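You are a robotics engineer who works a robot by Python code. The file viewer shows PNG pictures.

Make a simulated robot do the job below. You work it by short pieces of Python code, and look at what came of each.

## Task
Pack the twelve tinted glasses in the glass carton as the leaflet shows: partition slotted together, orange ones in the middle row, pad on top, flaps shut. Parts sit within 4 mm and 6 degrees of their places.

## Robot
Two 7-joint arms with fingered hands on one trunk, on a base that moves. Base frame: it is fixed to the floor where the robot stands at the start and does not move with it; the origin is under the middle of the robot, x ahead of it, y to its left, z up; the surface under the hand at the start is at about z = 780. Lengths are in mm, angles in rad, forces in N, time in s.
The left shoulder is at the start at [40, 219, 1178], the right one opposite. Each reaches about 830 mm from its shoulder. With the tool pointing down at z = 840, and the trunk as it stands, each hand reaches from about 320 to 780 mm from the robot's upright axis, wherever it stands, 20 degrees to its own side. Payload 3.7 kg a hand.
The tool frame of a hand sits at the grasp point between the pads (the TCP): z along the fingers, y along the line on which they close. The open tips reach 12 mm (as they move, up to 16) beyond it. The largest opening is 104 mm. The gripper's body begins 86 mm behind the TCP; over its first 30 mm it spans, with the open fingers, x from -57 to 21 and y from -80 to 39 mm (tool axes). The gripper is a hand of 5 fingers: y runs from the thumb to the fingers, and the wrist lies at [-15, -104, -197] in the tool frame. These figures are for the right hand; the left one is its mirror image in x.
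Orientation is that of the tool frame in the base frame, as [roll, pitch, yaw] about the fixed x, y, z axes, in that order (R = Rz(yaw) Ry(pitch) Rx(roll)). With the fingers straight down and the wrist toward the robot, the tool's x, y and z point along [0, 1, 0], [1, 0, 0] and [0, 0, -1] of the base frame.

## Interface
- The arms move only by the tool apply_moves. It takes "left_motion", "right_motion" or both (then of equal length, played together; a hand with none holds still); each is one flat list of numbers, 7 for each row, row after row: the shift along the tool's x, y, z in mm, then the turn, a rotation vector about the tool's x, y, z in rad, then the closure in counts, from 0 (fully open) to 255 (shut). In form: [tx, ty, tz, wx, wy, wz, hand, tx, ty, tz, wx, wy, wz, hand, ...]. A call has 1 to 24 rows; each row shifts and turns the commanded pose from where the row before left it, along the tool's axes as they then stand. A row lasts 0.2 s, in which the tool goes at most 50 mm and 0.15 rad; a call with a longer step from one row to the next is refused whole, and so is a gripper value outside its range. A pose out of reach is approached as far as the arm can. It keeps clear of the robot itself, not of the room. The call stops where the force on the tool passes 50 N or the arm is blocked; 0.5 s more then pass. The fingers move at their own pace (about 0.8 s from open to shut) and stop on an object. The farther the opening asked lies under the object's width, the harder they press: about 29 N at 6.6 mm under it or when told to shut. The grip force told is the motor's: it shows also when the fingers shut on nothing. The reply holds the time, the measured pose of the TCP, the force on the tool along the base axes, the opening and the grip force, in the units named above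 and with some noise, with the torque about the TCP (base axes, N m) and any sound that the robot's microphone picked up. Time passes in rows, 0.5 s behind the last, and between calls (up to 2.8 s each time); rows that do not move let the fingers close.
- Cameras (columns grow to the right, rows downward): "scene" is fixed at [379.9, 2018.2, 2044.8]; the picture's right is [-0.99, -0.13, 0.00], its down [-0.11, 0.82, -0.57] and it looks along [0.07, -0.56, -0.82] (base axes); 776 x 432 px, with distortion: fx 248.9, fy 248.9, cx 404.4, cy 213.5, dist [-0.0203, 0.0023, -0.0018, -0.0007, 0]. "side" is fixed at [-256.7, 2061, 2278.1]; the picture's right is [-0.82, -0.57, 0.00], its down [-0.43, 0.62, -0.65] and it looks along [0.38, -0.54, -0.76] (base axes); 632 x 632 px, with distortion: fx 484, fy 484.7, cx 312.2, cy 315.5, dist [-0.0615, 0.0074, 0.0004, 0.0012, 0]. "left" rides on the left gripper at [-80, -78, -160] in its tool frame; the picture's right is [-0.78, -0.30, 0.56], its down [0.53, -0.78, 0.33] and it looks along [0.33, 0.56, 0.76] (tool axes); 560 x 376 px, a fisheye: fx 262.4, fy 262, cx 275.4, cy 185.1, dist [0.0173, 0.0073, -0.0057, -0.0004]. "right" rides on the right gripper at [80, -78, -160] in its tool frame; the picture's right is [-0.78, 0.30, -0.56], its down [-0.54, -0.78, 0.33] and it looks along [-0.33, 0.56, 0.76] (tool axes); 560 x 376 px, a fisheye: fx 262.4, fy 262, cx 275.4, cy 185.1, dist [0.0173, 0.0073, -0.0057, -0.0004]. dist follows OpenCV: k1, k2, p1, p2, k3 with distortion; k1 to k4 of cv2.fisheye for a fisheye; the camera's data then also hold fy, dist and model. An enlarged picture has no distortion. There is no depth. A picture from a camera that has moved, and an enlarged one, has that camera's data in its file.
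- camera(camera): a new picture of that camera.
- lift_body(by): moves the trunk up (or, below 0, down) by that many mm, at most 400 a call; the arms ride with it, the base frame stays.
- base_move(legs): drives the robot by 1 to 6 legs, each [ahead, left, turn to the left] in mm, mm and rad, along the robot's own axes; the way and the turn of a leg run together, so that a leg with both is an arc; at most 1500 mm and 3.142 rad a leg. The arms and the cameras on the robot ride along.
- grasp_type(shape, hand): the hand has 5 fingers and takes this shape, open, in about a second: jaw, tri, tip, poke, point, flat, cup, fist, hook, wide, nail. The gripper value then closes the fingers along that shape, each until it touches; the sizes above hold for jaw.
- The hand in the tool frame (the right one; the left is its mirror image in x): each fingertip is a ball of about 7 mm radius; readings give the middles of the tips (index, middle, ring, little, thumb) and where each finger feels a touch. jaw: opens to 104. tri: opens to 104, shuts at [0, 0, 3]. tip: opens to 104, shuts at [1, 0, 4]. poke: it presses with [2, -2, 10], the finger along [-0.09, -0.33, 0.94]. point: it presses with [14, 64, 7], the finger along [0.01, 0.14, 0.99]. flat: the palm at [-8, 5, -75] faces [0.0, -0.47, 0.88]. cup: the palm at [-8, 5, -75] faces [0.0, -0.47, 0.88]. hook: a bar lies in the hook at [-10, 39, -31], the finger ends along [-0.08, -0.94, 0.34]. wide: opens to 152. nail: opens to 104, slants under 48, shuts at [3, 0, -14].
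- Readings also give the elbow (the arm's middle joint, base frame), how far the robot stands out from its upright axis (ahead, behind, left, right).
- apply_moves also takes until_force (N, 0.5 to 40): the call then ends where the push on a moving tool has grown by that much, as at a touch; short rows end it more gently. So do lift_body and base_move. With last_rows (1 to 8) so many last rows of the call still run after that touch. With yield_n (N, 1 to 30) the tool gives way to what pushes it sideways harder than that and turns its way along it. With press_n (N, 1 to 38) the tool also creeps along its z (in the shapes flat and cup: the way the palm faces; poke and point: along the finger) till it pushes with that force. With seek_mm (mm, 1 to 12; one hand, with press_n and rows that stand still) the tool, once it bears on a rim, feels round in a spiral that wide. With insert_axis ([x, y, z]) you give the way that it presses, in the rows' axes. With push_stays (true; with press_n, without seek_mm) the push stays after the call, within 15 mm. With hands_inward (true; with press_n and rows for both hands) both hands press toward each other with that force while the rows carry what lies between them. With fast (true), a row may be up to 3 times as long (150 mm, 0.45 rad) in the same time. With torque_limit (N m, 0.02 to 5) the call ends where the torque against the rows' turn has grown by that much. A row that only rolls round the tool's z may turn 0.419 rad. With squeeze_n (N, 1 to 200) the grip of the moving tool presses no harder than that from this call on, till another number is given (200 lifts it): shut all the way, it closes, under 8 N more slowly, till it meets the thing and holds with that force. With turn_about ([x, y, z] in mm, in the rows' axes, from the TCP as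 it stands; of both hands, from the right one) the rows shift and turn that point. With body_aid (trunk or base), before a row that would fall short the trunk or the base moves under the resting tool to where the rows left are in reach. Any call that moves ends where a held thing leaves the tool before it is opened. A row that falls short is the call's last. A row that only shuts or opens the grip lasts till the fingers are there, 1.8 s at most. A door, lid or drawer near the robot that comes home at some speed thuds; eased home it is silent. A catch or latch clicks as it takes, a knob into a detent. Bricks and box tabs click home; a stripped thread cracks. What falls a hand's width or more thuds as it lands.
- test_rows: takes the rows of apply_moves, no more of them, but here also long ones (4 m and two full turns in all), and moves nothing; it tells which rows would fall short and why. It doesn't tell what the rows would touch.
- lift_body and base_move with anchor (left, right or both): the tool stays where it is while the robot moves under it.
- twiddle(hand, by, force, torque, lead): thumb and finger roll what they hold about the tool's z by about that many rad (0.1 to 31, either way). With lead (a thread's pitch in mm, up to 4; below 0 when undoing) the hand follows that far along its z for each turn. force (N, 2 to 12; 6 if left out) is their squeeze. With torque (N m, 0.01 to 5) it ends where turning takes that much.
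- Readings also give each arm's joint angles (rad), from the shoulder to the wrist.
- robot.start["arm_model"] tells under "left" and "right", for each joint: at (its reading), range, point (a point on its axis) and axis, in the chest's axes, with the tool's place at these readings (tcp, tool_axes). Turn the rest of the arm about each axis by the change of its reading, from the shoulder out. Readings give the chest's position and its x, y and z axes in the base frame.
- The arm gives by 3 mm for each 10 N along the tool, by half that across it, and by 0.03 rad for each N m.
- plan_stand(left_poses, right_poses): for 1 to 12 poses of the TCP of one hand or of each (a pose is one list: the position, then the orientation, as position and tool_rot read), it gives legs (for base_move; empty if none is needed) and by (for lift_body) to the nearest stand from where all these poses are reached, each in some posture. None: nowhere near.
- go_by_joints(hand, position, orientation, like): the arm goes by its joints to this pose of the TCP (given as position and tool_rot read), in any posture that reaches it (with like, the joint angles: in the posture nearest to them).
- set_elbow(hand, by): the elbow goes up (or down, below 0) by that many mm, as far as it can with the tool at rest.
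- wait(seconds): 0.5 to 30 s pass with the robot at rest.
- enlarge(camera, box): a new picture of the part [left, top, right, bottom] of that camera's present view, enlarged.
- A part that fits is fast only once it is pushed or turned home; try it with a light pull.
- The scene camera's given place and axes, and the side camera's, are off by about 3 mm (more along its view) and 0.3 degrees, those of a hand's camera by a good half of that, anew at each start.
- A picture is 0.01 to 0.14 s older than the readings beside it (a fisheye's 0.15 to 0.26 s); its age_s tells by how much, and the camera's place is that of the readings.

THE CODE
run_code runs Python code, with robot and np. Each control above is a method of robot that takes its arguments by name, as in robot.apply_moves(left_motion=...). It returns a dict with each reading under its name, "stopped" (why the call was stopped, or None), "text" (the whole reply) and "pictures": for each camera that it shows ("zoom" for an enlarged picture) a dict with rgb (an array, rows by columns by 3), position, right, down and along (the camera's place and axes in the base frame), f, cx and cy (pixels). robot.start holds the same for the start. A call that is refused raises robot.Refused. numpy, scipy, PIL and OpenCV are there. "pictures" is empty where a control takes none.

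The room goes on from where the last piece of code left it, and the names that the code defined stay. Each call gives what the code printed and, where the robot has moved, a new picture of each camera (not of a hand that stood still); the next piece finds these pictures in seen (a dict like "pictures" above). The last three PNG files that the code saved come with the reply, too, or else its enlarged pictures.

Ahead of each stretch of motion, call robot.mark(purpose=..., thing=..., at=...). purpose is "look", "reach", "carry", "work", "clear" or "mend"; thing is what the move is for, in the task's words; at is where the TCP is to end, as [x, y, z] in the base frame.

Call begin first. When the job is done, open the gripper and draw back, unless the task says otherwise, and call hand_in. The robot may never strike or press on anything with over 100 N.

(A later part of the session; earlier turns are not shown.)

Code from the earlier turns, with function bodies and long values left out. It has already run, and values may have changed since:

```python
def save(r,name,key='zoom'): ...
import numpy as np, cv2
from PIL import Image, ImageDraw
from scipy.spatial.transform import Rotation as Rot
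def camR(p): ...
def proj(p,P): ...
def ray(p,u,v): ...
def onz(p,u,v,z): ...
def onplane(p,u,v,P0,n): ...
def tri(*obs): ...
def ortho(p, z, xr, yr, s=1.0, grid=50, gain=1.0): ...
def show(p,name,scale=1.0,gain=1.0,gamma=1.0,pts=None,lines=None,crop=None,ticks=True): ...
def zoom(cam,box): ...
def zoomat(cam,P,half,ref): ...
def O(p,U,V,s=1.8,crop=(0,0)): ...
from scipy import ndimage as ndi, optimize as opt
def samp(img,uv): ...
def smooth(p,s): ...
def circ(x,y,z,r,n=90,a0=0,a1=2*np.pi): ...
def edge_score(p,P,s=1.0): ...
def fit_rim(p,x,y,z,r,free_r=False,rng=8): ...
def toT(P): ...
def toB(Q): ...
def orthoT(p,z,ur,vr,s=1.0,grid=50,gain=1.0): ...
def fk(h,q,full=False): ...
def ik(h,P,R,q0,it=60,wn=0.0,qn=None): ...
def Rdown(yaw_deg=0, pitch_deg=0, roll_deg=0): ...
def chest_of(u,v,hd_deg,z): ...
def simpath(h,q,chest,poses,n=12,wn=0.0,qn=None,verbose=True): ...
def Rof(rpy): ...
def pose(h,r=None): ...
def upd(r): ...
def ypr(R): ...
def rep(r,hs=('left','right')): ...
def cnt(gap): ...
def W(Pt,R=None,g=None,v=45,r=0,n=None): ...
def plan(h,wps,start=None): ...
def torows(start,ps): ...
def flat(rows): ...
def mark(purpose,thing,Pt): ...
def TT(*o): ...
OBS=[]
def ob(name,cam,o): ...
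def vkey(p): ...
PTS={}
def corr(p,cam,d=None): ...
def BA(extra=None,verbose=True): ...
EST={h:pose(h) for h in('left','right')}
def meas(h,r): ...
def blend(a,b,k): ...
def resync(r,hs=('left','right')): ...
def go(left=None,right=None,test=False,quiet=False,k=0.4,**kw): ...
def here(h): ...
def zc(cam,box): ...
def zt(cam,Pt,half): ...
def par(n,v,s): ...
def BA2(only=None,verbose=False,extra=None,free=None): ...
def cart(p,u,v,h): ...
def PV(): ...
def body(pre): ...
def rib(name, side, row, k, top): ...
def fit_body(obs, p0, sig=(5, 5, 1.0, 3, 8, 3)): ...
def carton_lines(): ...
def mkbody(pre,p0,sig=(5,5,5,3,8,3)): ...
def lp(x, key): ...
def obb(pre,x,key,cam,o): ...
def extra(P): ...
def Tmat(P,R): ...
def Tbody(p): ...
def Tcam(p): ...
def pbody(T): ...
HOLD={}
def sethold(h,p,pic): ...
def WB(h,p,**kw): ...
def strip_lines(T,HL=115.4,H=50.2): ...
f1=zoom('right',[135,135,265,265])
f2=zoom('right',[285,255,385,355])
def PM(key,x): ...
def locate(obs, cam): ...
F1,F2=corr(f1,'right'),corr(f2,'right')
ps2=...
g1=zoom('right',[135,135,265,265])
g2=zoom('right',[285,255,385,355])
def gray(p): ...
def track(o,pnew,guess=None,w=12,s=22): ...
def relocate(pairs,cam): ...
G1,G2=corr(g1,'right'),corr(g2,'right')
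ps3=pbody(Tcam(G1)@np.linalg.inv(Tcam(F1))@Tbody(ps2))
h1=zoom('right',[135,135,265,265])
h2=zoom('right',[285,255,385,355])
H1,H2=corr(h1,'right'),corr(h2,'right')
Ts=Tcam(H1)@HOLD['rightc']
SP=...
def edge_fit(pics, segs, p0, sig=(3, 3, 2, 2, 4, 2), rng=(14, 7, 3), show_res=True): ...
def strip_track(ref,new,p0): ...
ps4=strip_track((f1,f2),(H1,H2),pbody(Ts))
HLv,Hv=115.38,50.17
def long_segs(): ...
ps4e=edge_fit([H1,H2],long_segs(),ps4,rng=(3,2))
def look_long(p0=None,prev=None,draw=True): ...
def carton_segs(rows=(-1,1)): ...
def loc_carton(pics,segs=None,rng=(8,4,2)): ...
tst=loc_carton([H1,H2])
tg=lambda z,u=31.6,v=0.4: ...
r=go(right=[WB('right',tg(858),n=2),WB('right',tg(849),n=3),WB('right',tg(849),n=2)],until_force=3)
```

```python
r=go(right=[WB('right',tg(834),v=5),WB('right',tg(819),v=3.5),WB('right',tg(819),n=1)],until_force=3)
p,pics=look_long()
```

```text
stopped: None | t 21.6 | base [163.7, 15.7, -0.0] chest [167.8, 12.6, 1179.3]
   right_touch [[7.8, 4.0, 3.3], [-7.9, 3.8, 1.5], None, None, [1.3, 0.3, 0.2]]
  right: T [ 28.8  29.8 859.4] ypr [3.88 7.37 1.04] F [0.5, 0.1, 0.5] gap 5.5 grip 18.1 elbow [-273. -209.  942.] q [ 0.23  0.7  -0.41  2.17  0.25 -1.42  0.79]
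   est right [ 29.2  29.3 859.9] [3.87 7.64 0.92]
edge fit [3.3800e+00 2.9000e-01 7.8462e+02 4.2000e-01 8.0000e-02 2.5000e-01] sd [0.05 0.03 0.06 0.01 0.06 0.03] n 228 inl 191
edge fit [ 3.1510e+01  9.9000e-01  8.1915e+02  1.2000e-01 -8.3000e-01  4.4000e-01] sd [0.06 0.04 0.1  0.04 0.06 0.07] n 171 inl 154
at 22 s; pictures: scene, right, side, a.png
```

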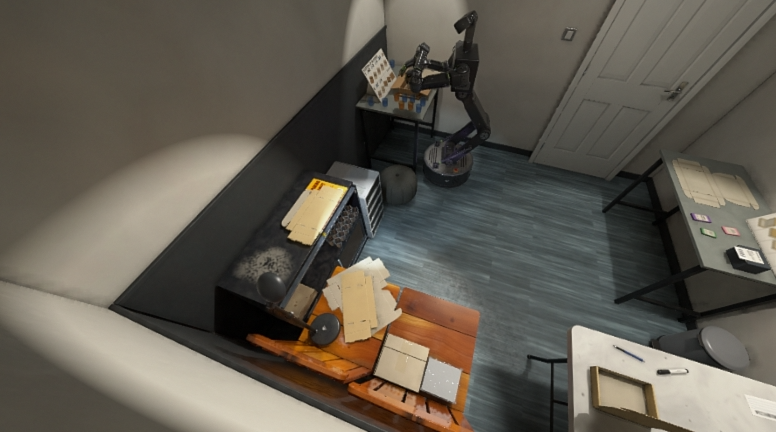

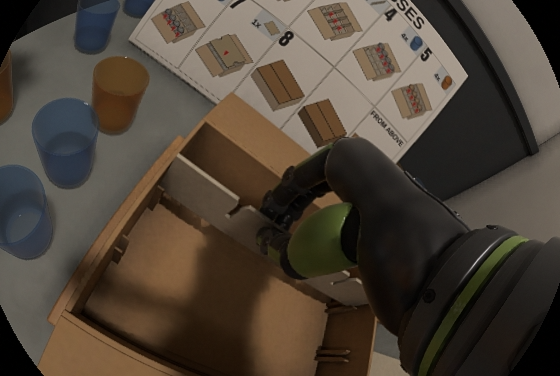

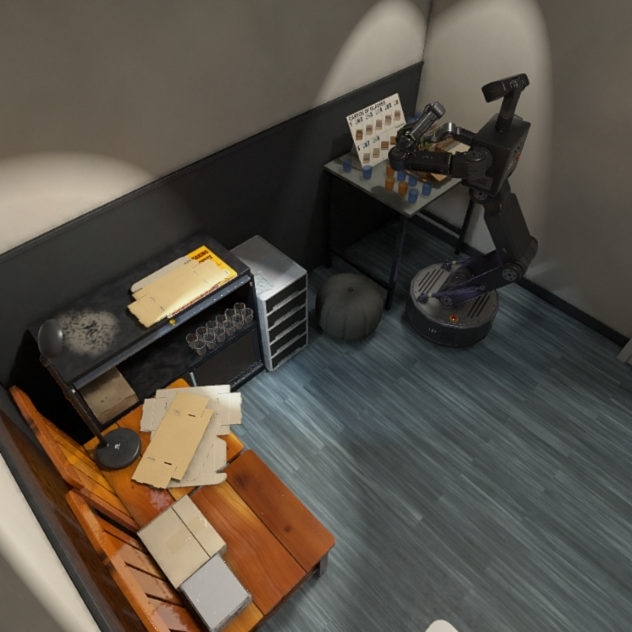

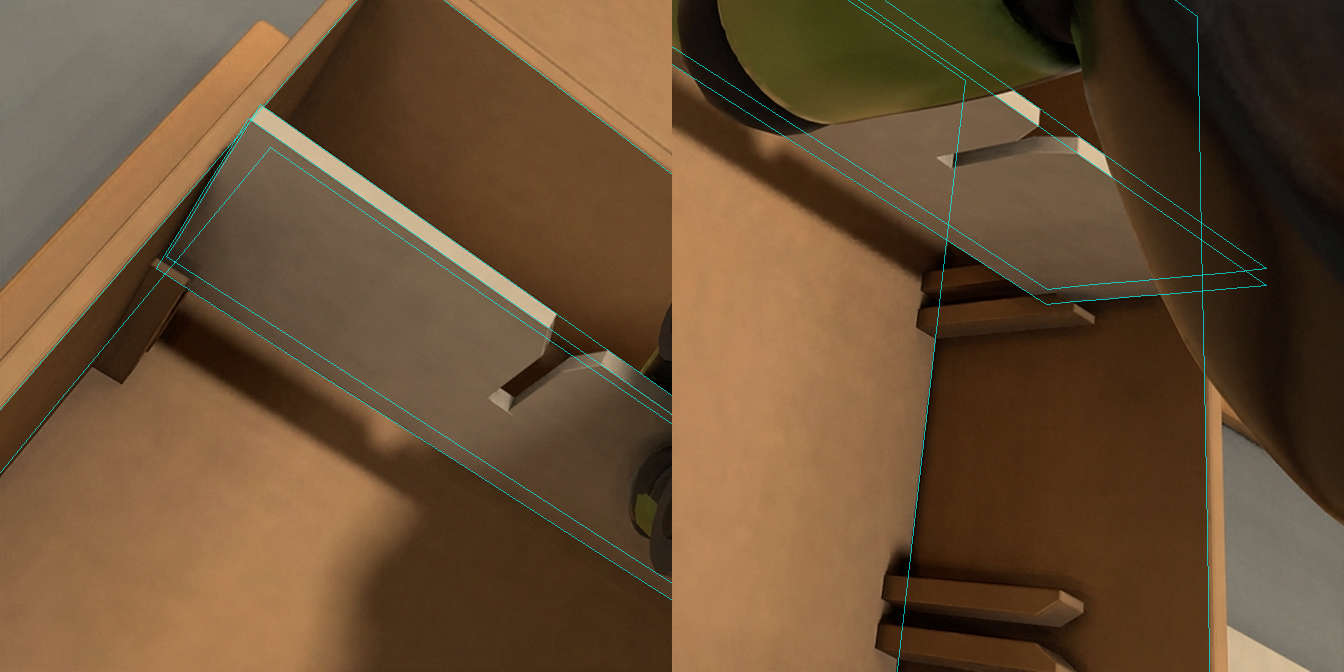

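```python
r=go(right=[WB('right',tg(792),v=5),WB('right',tg(783),v=2),WB('right',tg(783),n=1)],until_force=4)
p,pics=look_long()
```

```text
stopped: None | t 24.1 | base [163.7, 15.7, -0.0] chest [167.1, 13.7, 1178.1]
   right_touch [[8.2, 4.4, 2.1], [-8.0, 3.3, 1.8], None, None, [1.3, 1.1, 1.2]]
  right: T [ 30.9  29.2 825.8] ypr [4.01 7.02 0.52] F [-0.1, -0.5, 3.1] gap 5.2 grip 18.3 elbow [-287. -205.  936.] q [ 0.18  0.68 -0.44  2.1   0.19 -1.33  0.8 ]
   est right [ 30.2  29.1 824.4] [4.01 6.88 0.53]
edge fit [ 3.4700e+00  3.3000e-01  7.8369e+02  1.2000e-01 -5.0000e-02 -1.6000e-01] sd [0.06 0.04 0.15 0.02 0.08 0.06] n 133 inl 99
edge fit [ 3.1160e+01  1.2000e-01  7.8588e+02  2.2000e-01  8.0000e-01 -5.0000e-02] sd [0.06 0.05 0.1  0.05 0.05 0.08] n 160 inl 132
at 24 s; pictures: scene, right, side, a.png
```

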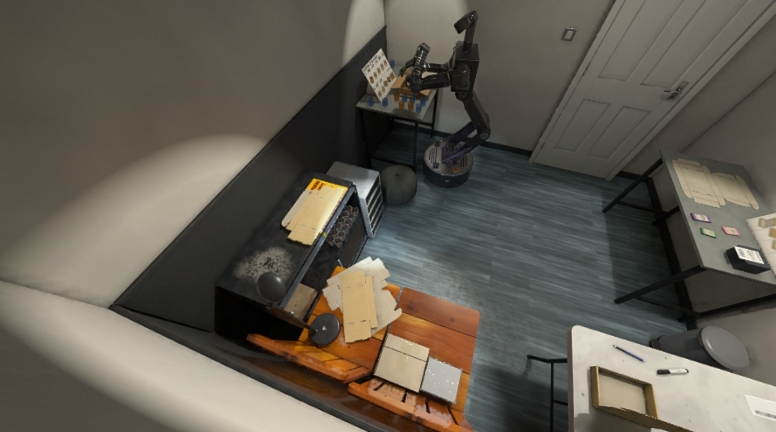

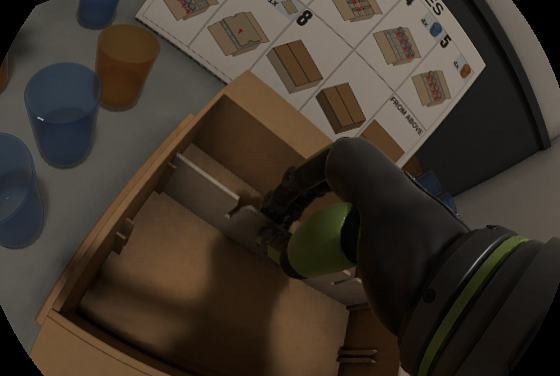

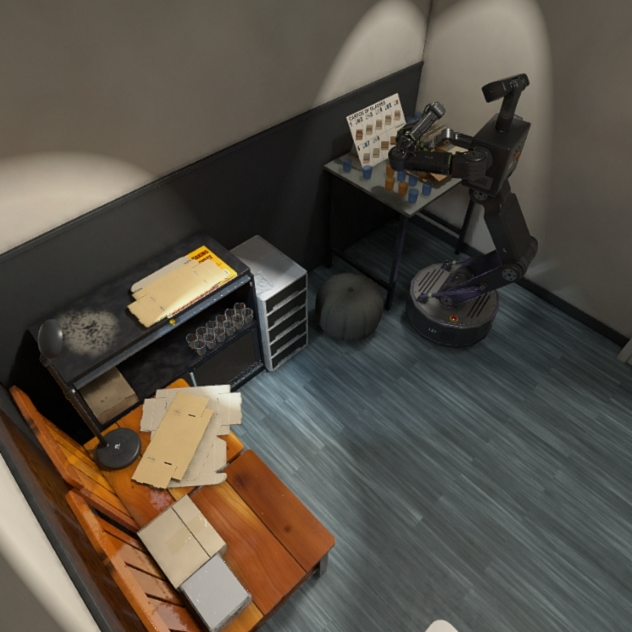

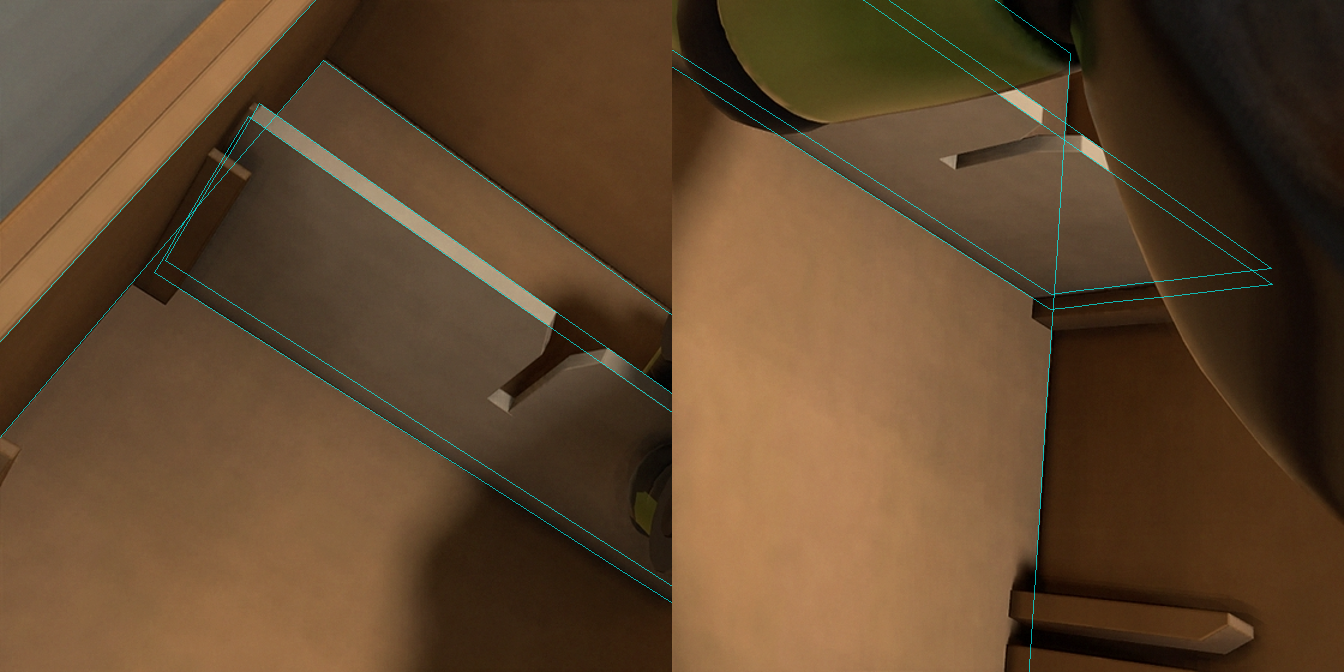

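```python
HL0=HOLD['right'].copy()
t=here('right'); mark('clear','long partition strip',[t[0],t[1],885])
r=go(right=[W(t,g=cnt(16),n=2),W(t,n=1),W(t+[0,0,30],v=15)],quiet=True)
pk=lambda z:[168.8,-283.7,z,0.22,0,0]
w=WB('right',pk(789)); mark('reach','long partition strip',toT(w['P']))
r=go(right=[W([t[0],t[1],905],v=30,r=25),WB('right',pk(865),r=25),WB('right',pk(822),v=20),WB('right',pk(822),n=1)])
a=zc('right',[150,135,280,265]); b=zc('right',[285,240,385,340])
pr=edge_fit([a,b],long_segs()[:6]+[long_segs()[8]],pk(789),sig=(2,2,1,.3,.5,.1))
show(a,'a.png',1.2,gain=1.8,lines=strip_lines(Tbody(pr)))
```

```text
stopped: None | t 29.2 | base [163.7, 15.7, -0.0] chest [167.2, 12.9, 1178.0]
  right: T [ 168.  -254.9  863.1] ypr [4.17 7.6  0.58] F [0.4, -0.1, 1.0] gap 16.3 grip 0.1 elbow [-257. -271. 1019.] q [ 0.37  0.98 -0.1   1.3   1.   -0.92 -0.05]
   est right [ 167.6 -254.8  861.6] [4.08 7.65 0.54]
edge fit [ 1.6880e+02 -2.8558e+02  7.8895e+02  2.4000e-01 -1.0000e-01 -3.0000e-02] sd [0.69 0.1  0.96 0.06 0.46 0.09] n 46 inl 43
at 29 s; pictures: scene, right, side, a.png
```

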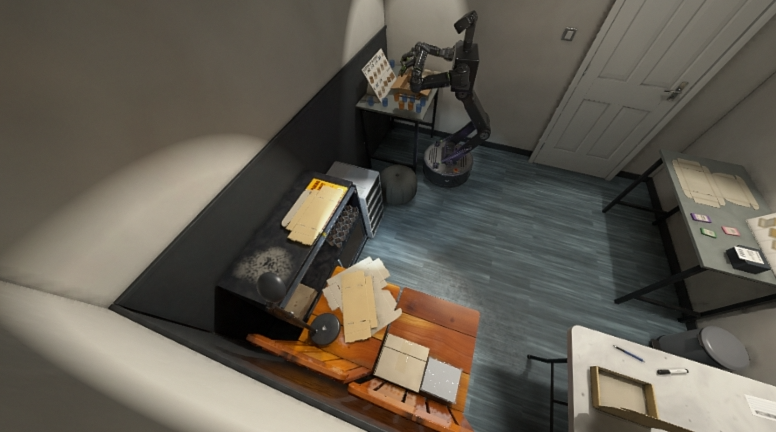

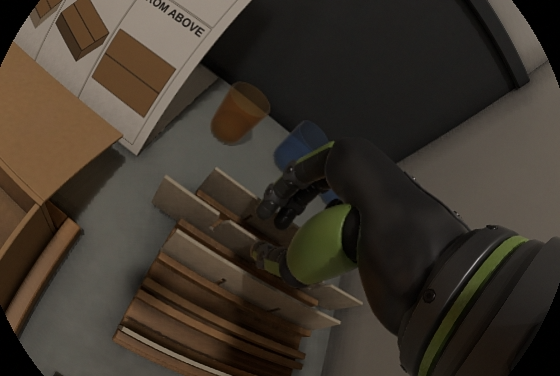

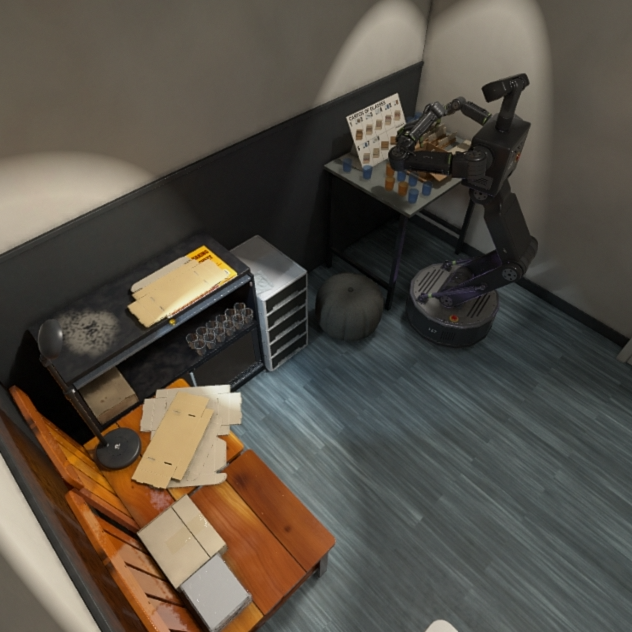

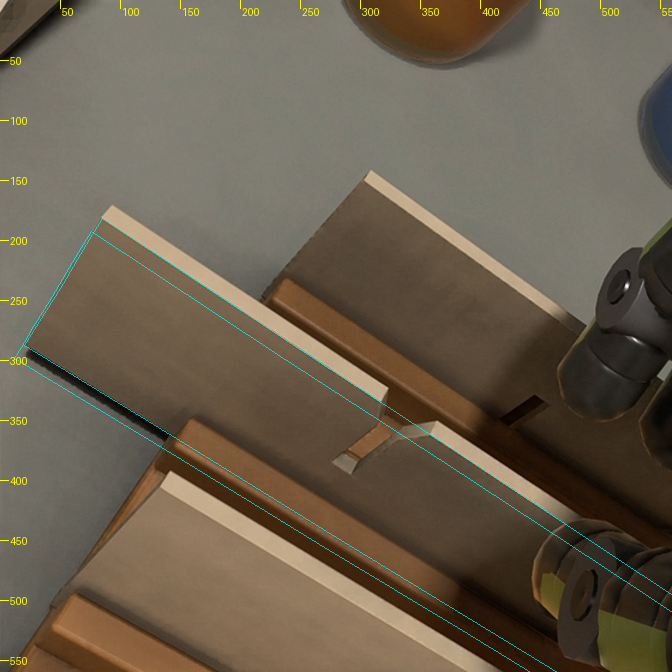

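```python
pk=lambda z:[170.4,-285,z,0.22,0,0]
r=go(right=[WB('right',pk(789),v=12)],until_force=5)
if not r['stopped']:
    r=go(right=[WB('right',pk(789),g=255,n=2),WB('right',pk(789),n=2)],squeeze_n=18)
    tg=lambda z,u=-27.2,v=0.2:[u,v,z,0.23,0,0]
    mark('carry','long partition strip',toT(WB('right',tg(785.8))['P']))
    r=go(right=[WB('right',pk(812),v=10,r=5),WB('right',pk(885),v=30,r=25),WB('right',tg(885),r=20),WB('right',tg(862),v=12),WB('right',tg(862),n=2)])
    p,pics=look_long()
```

```text
stopped: None | t 31.0 | base [163.7, 15.7, -0.0] chest [167.3, 13.0, 1178.0]
  right: T [ 168.3 -255.1  827.5] ypr [4.17 7.54 0.58] F [0.6, 0.4, 0.5] gap 16.3 grip 0.2 elbow [-253. -262. 1005.] q [ 0.35  0.93 -0.12  1.23  0.99 -0.85 -0.1 ]
   est right [ 168.7 -255.7  827.5] [4.08 7.63 0.54]
stopped: None | t 33.1 | base [163.7, 15.7, -0.0] chest [167.2, 13.0, 1178.0]
   left_mean force [-0.09, -0.16, 0.12]
   right_mean force [-0.12, -0.33, 0.07]
   right_touch [[8.7, 0.7, 3.0], [-7.4, -0.1, 2.3], None, None, [-0.7, -2.3, 2.7]]
  right: T [ 169.3 -254.8  826.2] ypr [4.17 7.54 0.58] F [-0.1, 0.4, -0.1] gap 0.8 grip 18.1 elbow [-253. -262. 1005.] q [ 0.36  0.93 -0.12  1.23  0.99 -0.85 -0.1 ]
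   est right [ 169.1 -255.5  827. ] [4.08 7.63 0.54]
stopped: None | t 36.7 | base [163.7, 15.7, -0.0] chest [166.8, 13.9, 1178.5]
   left_mean force [-0.1, -0.18, 0.14]
   right_mean force [0.02, -0.31, -0.38]
   right_touch [[8.9, -0.2, 3.4], [-6.9, 0.7, 2.7], None, None, [1.2, -3.4, 3.0]]
  right: T [-28.6  31.2 899.5] ypr [3.99 7.77 0.17] F [0.2, -0.7, 0.0] gap 0.0 grip 18.0 elbow [-282. -227.  951.] q [ 0.21  0.76 -0.42  2.43  0.25 -1.62  0.89]
   est right [-28.6  29.9 900.1] [4.01 7.72 0.38]
edge fit [ 3.8500e+00  4.7000e-01  7.8386e+02  2.8000e-01 -3.0000e-02  2.2000e-01] sd [0.06 0.04 0.06 0.02 0.03 0.04] n 256 inl 223
edge fit [-26.82   2.7  856.75   2.73   1.53   1.93] sd [0.16 0.21 0.25 0.14 0.2  0.22] n 44 inl 24
at 37 s; pictures: scene, right, side, a.png
```

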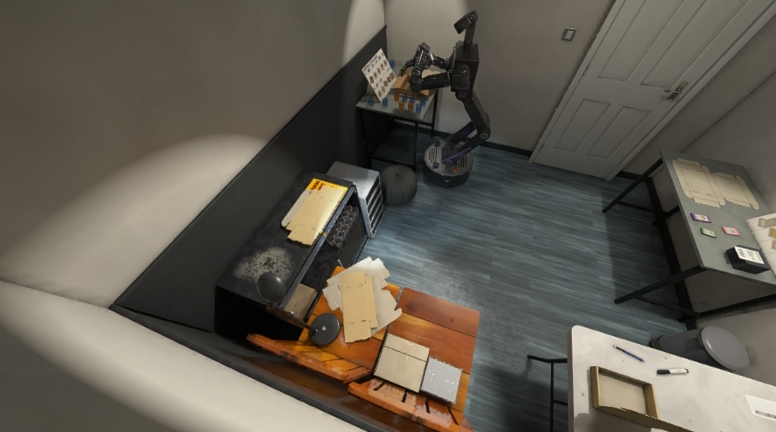

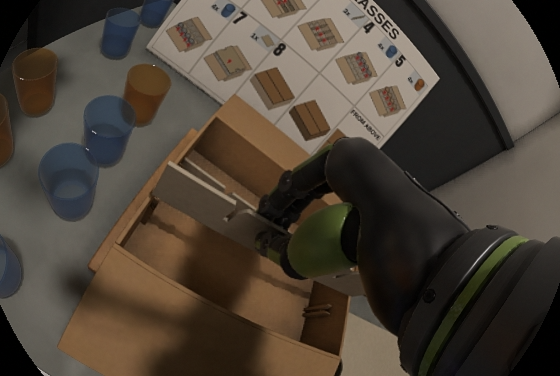

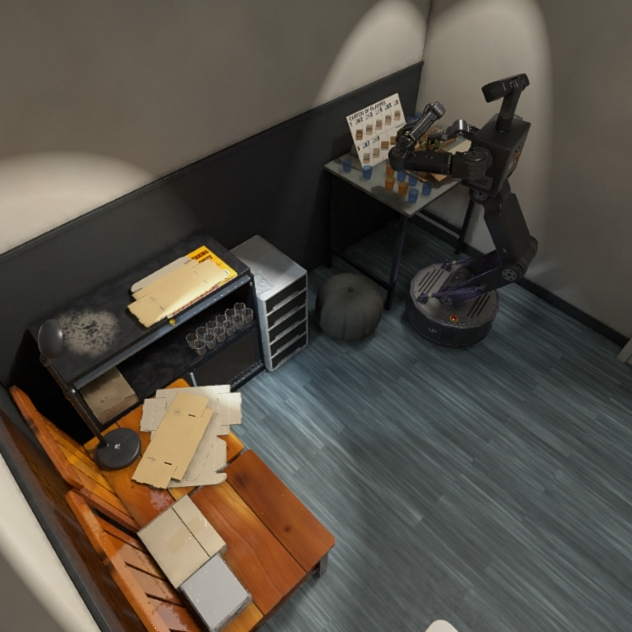

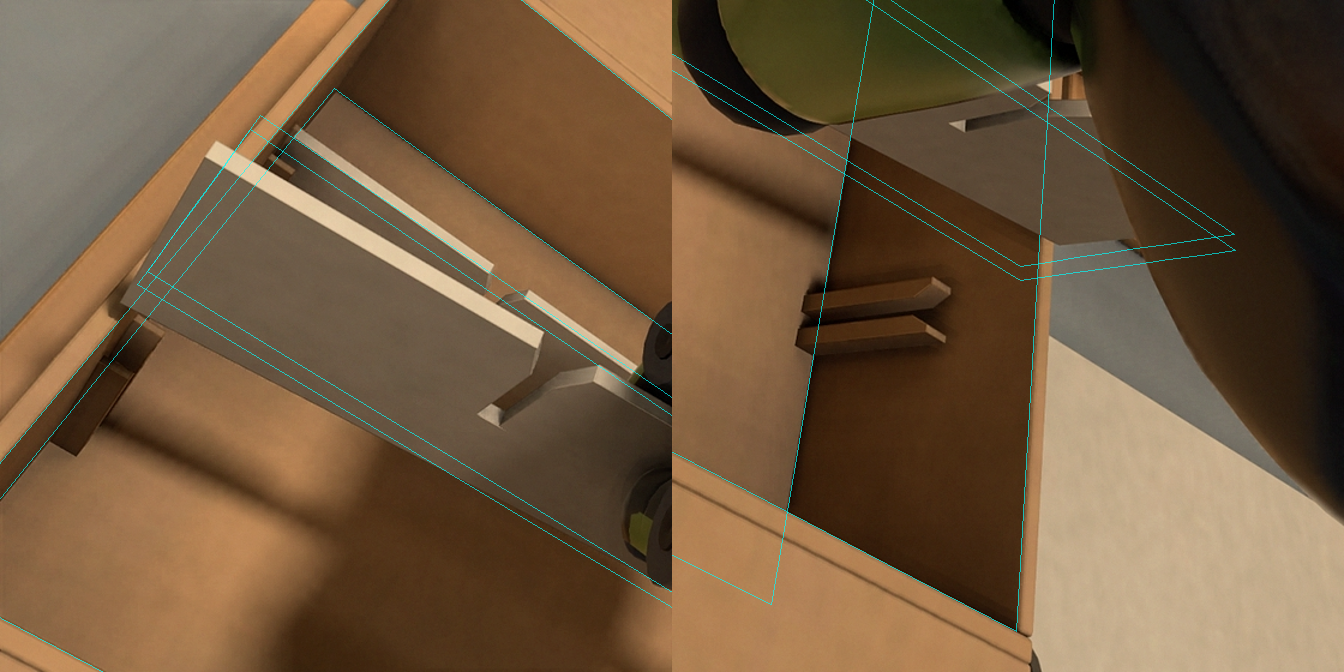

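```python
def manual(pics,lst,p0,s=1.2):
    obs=[(PM(k,x),O(pics[int(U>=560*s)],U%(560*s),V,s)) for x,k,U,V in lst]
    return fit_body(obs,p0,(8,8,4,8,8,5))[0]
def draw2(pics,L,name='a.png',s=1.2):
    I=[show(x,None,s,gain=1.8,lines=L,ticks=False) for x in pics[:2]]
    J=Image.new('RGB',(I[0].width*2,I[0].height)); J.paste(I[0],(0,0)); J.paste(I[1],(I[0].width,0)); J.save(name)
p=manual(pics,[(-1,'TL',206,157),(1,'TL',217,142),(-1,'BL',120,302),(-1,'1a',537,348),(1,'1a',544,332),(-1,'1b',594,381),(1,'1b',602,365),(-1,'1c',477,414),(-1,'BR',1054,245),(-1,'3c',949,123),(-1,'3d',965,132)],tg(862))
p=edge_fit(pics[:2],long_segs(),p,rng=(3,2)); sethold('right',p,pics[0])
r=go(right=[WB('right',tg(859),n=3),WB('right',tg(859),n=2)])
p,pics=look_long()
```

```text
pose [-2.6160e+01  3.2800e+00  8.6221e+02  5.3500e+00 -2.3500e+00 -3.5000e-01] sd [0.16 0.1  0.18 0.07 0.2  0.08] res [0.8 1.7 0.7 1.3 0.6 0.9 1.9 1.2 2.3 1.2 1.9]
edge fit [-2.6190e+01  3.3700e+00  8.6258e+02  5.3500e+00 -2.4300e+00 -5.3000e-01] sd [0.06 0.04 0.12 0.04 0.06 0.07] n 156 inl 142
stopped: None | t 37.7 | base [163.7, 15.7, -0.0] chest [166.8, 13.7, 1178.5]
   left_mean force [0.06, -0.22, 0.38]
   right_mean force [-0.15, 0.01, -0.21]
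   right_touch [[9.5, -0.1, 3.4], [-10.1, 0.7, 3.0], None, None, [0.0, -2.9, 2.7]]
  right: T [-24.7  25.7 897.1] ypr [-1.16  5.36  0.75] F [-0.2, 0.1, 0.2] gap 0.9 grip 18.4 elbow [-273. -217.  950.] q [ 0.23  0.72 -0.42  2.4   0.25 -1.7   0.93]
   est right [-25.3  26.2 896.9] [-1.16  5.31  0.81]
edge fit [ 3.5600e+00 -3.0000e-02  7.8463e+02  3.6000e-01  1.5000e-01  3.2000e-01] sd [0.06 0.04 0.07 0.02 0.04 0.04] n 242 inl 215
edge fit [-2.7160e+01  1.0700e+00  8.5657e+02 -2.0000e-02 -4.3000e-01  1.9300e+00] sd [0.08 0.09 0.17 0.07 0.08 0.14] n 146 inl 124
at 38 s; pictures: scene, right, side, a.png
```

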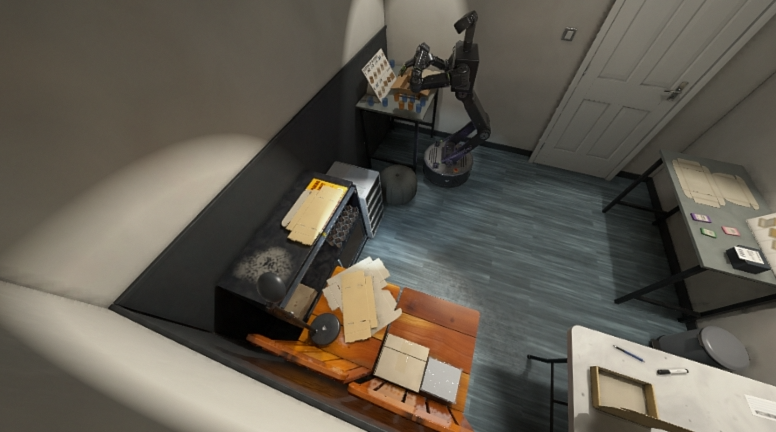

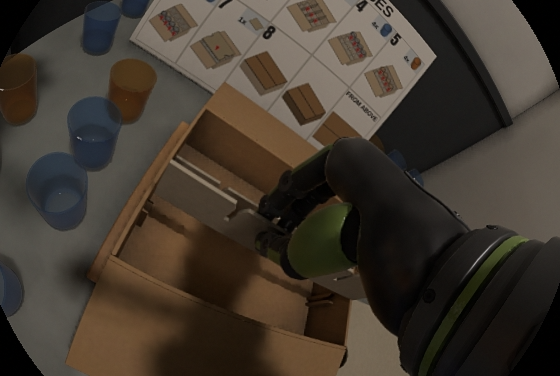

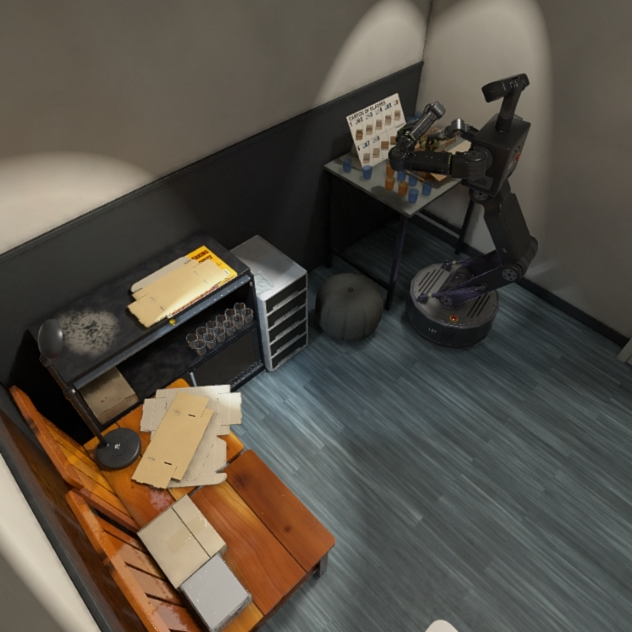

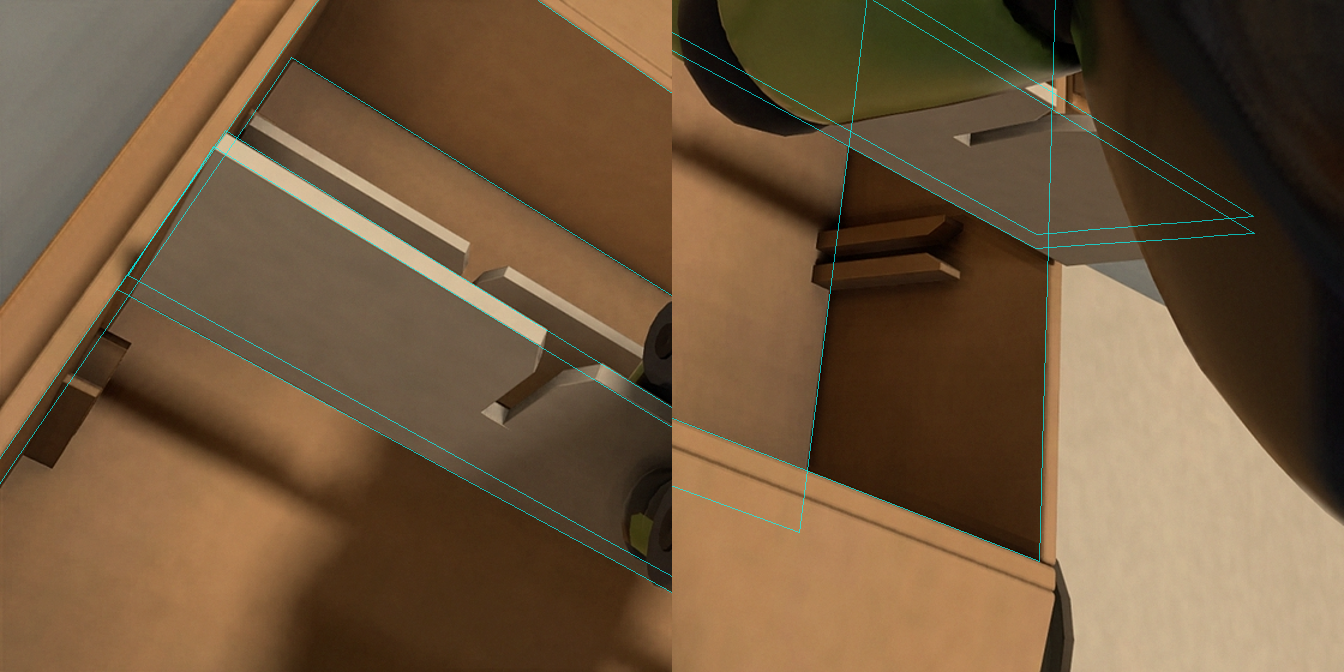

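```python
def score_pose(pics,segs,p,sg=1.6):
    Q=[];Dn=[];Pl=[]
    for a,b,pol in segs:
        a=np.array(a,float); b=np.array(b,float); n=max(3,int(np.linalg.norm(b-a)/4)); Q.append(a+(b-a)*np.linspace(.08,.92,n)[:,None]); Dn.append(np.tile((b-a)/np.linalg.norm(b-a),(n,1))); Pl+=[pol]*n
    Q=np.concatenate(Q); Dn=np.concatenate(Dn); Pl=np.array(Pl); T=Tbody(p); X=Q@T[:3,:3].T+T[:3,3]; X2=X+0.1*Dn@T[:3,:3].T; tot=0
    for pic in pics:
        k='_g%g'%sg
        if k not in pic: pic[k]=cv2.GaussianBlur(gray(pic),(0,0),sg)
        g=pic[k]; uv=proj(pic,X); t=proj(pic,X2)-uv; t/=np.linalg.norm(t,axis=1)[:,None]; nr=np.stack([t[:,1],-t[:,0]],1)*sg
        ok=(uv>3).all(1)&(uv<556).all(1)
        d=ndi.map_coordinates(g,(uv+nr)[ok][:,::-1].T,order=1)-ndi.map_coordinates(g,(uv-nr)[ok][:,::-1].T,order=1)
        d=np.where(Pl[ok]==0,np.abs(d),d*Pl[ok]); tot+=np.tanh(d/0.12).sum()
    return tot
def search_pose(pics,segs,p0,piv,span=(1.5,1.5,1.5,5,6,3),seed=0):
    T0=Tbody(p0); Pv=Tmat(np.array(piv,float),np.eye(3))
    def mk(x): return pbody(T0@Pv@Tmat(x[:3],Rot.from_euler('ZYX',x[3:],degrees=True).as_matrix())@np.linalg.inv(Pv))
    s=opt.differential_evolution(lambda x:-score_pose(pics,segs,mk(x),2.5),[(-a,a) for a in span],popsize=18,maxiter=45,tol=1e-3,seed=seed,polish=False)
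    print('search',round(-s.fun,1),s.x.round(1)); return edge_fit(pics,segs,mk(s.x),rng=(4,2.5,2))
import time; t0=time.time()
p=search_pose(pics[:2],long_segs(),p,(0,27,37)); print(time.time()-t0)
draw2(pics,strip_lines(Tbody(p))); sethold('right',p,pics[0])
```

```text
search 88.6 [-0.1 -0.6  0.9 -1.1  0.4 -2.6]
edge fit [-2.7920e+01 -9.9000e-01  8.5812e+02 -1.2500e+00 -1.0000e-02 -6.1000e-01] sd [0.05 0.04 0.11 0.04 0.05 0.07] n 161 inl 152
4.611793518066406
at 38 s; pictures: a.png
```

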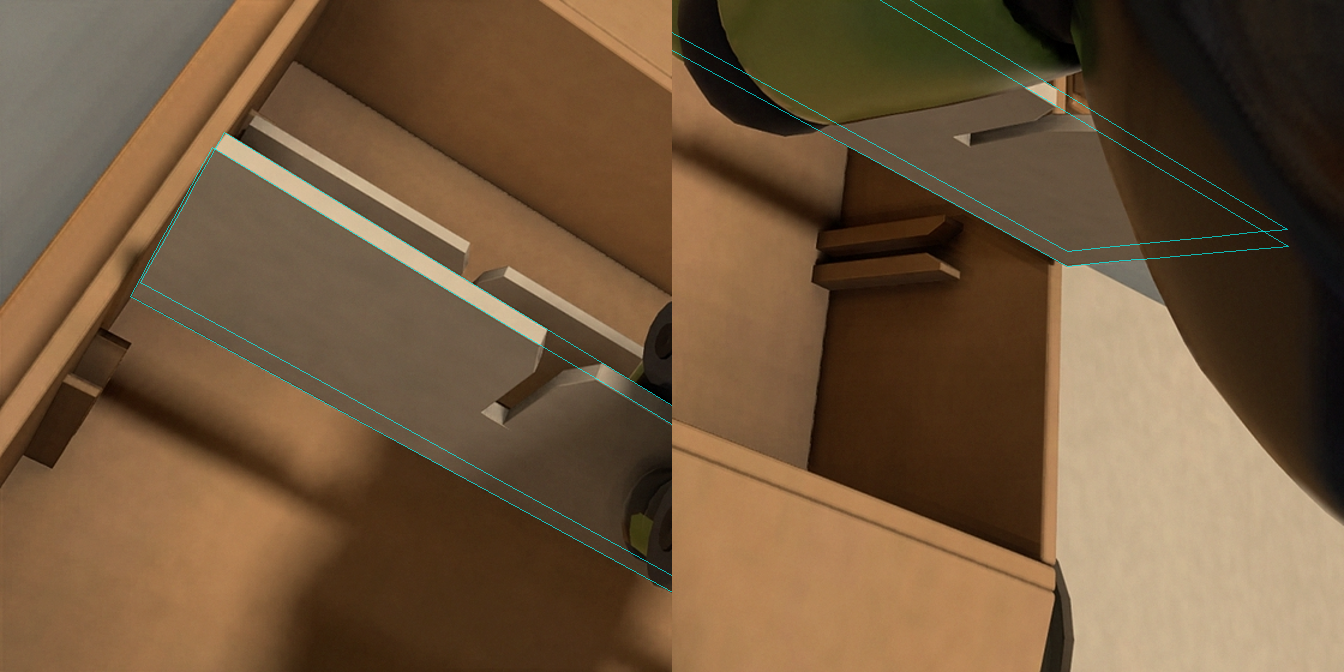

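```python
def look_long(draw=True):
    pics=loc_carton([zc('right',b) for b in ([135,135,265,265],[285,255,385,355],[60,230,170,340])])
    p=search_pose(pics[:2],long_segs(),pbody(Tcam(pics[0])@HOLD['rightc']),(0,27,37),span=(1,1,1,3,3,2))
    if draw: draw2(pics,strip_lines(Tbody(p))+carton_lines())
    sethold('right',p,pics[0]); return p,pics
tq=lambda z:[-27.2,0.2,z,-0.05,0,-0.1]
r=go(right=[WB('right',tq(857.5),n=3),WB('right',tq(847),n=3),WB('right',tq(847),n=1)],until_force=3)
p,pics=look_long(False)
if abs(p[2]-847)<1.5 and abs(p[5])<1.2 and abs(p[3]-0.23)<1.2:
    r=go(right=[WB('right',tg(834),v=5),WB('right',tg(819),v=3.5),WB('right',tg(819),n=1)],until_force=3)
    p,pics=look_long()
else: draw2(pics,strip_lines(Tbody(p))+carton_lines())
```

```text
stopped: None | t 39.3 | base [163.7, 15.7, -0.0] chest [166.8, 13.7, 1178.5]
   right_touch [[9.2, -0.1, 3.1], [-10.2, -0.1, 3.4], None, None, [-0.2, -3.9, 2.9]]
  right: T [-24.5  27.7 885.4] ypr [-0.01  5.42  1.38] F [-0.2, -0.3, -0.5] gap 1.1 grip 18.5 elbow [-284. -220.  946.] q [ 0.19  0.74 -0.41  2.38  0.24 -1.63  0.93]
   est right [-24.9  27.3 885.8] [-0.01  5.35  1.35]
edge fit [ 3.3300e+00 -1.4000e-01  7.8176e+02  3.1000e-01 -1.9000e-01  2.0000e-02] sd [0.07 0.05 0.09 0.02 0.04 0.04] n 194 inl 173
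search 90.5 [-0.   0.3 -0.1  0.7 -0.   1. ]
edge fit [-2.5550e+01  1.0000e-02  8.4859e+02  6.0000e-01  1.9000e-01  1.0800e+00] sd [0.05 0.04 0.11 0.03 0.06 0.07] n 159 inl 152
at 39 s; pictures: scene, right, side, a.png
```

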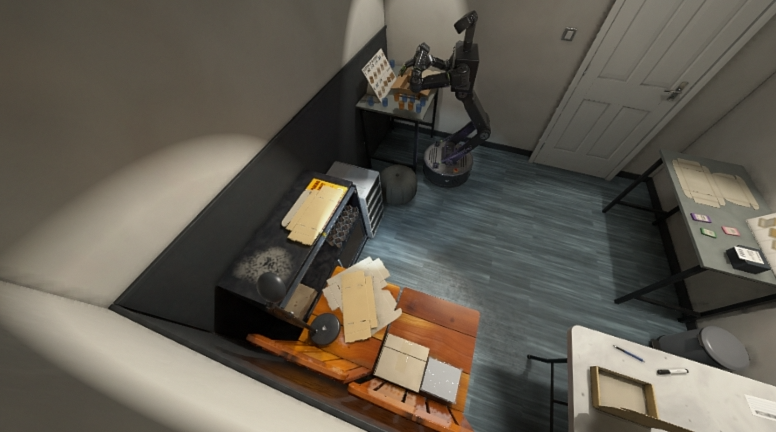

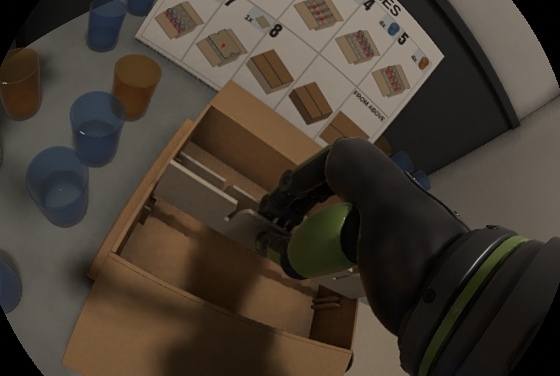

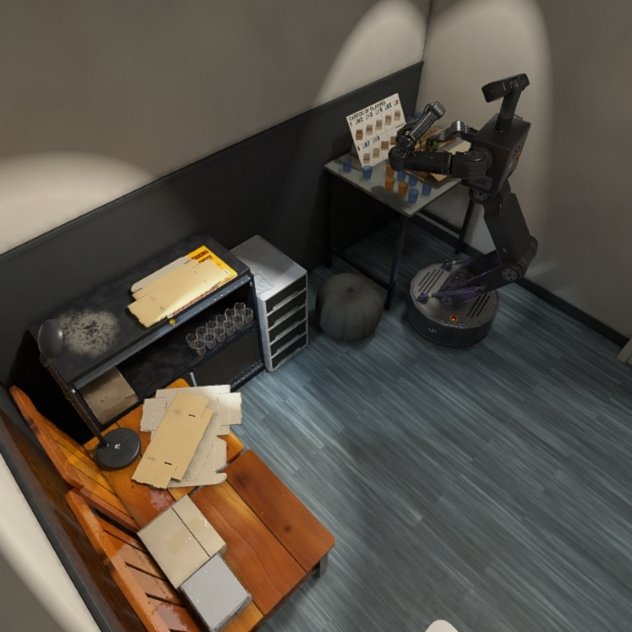

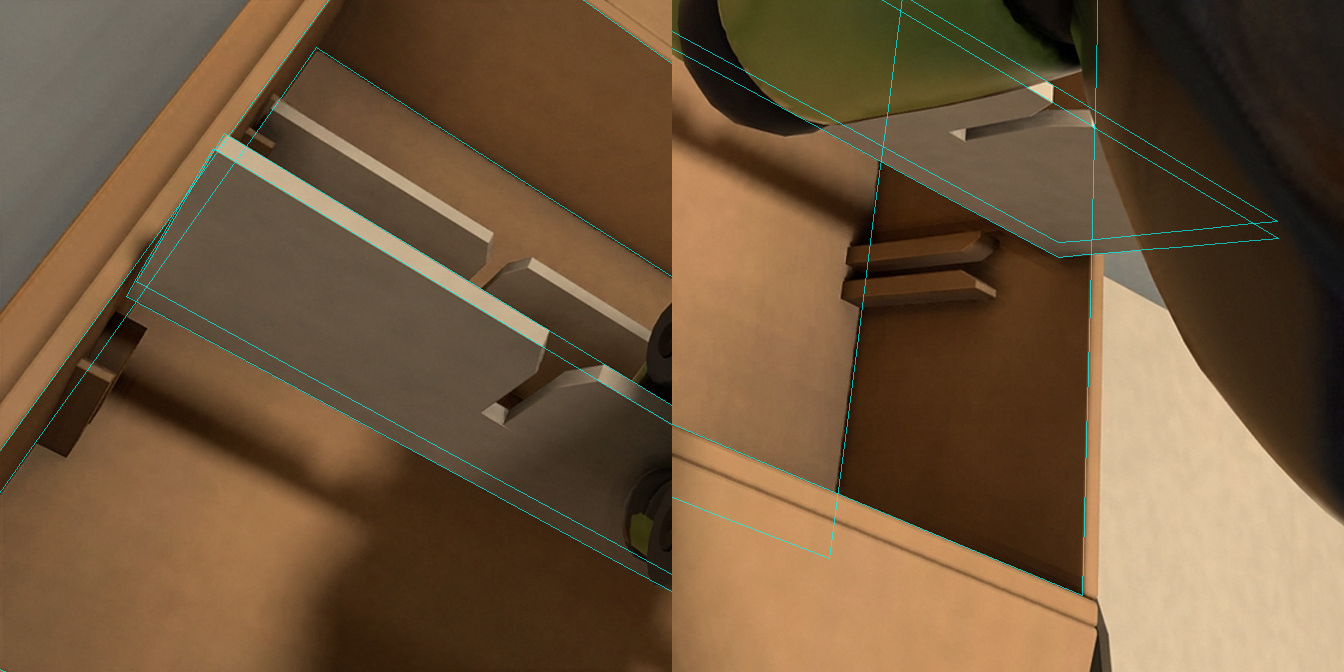

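```python
tq=lambda z:[-26.6,0.3,z,0.3,0,0.2]
r=go(right=[WB('right',tq(835),v=4.5),WB('right',tq(819),v=3.5),WB('right',tq(819),n=2)],until_force=3)
p,pics=look_long()
```

```text
stopped: None | t 41.7 | base [163.7, 15.7, -0.0] chest [166.7, 13.8, 1178.5]
   left_mean force [-0.17, -0.23, 0.06]
   right_mean force [0.19, 0.18, -0.13]
   right_touch [[7.1, 0.4, 3.0], [-9.9, -0.6, 2.4], None, None, [-1.4, -3.3, 2.9]]
  right: T [-26.5  27.1 855.9] ypr [-0.5   5.65  0.46] F [-0.2, 0.4, -0.3] gap 0.0 grip 18.2 elbow [-297. -218.  942.] q [ 0.13  0.72 -0.46  2.34  0.15 -1.56  0.94]
   est right [-26.1  27.7 855.8] [-0.33  5.59  0.46]
edge fit [ 3.6200e+00 -4.7000e-01  7.8352e+02  3.3000e-01 -3.0000e-02  7.0000e-02] sd [0.07 0.04 0.13 0.02 0.04 0.05] n 188 inl 172
search 90.4 [-0.2 -1.  -0.6  0.2 -1.8  0.6]
edge fit [-2.6860e+01  2.0000e-02  8.1833e+02 -1.4000e-01 -1.1400e+00 -1.7000e-01] sd [0.06 0.04 0.12 0.04 0.06 0.07] n 162 inl 150
at 42 s; pictures: scene, right, side, a.png
```

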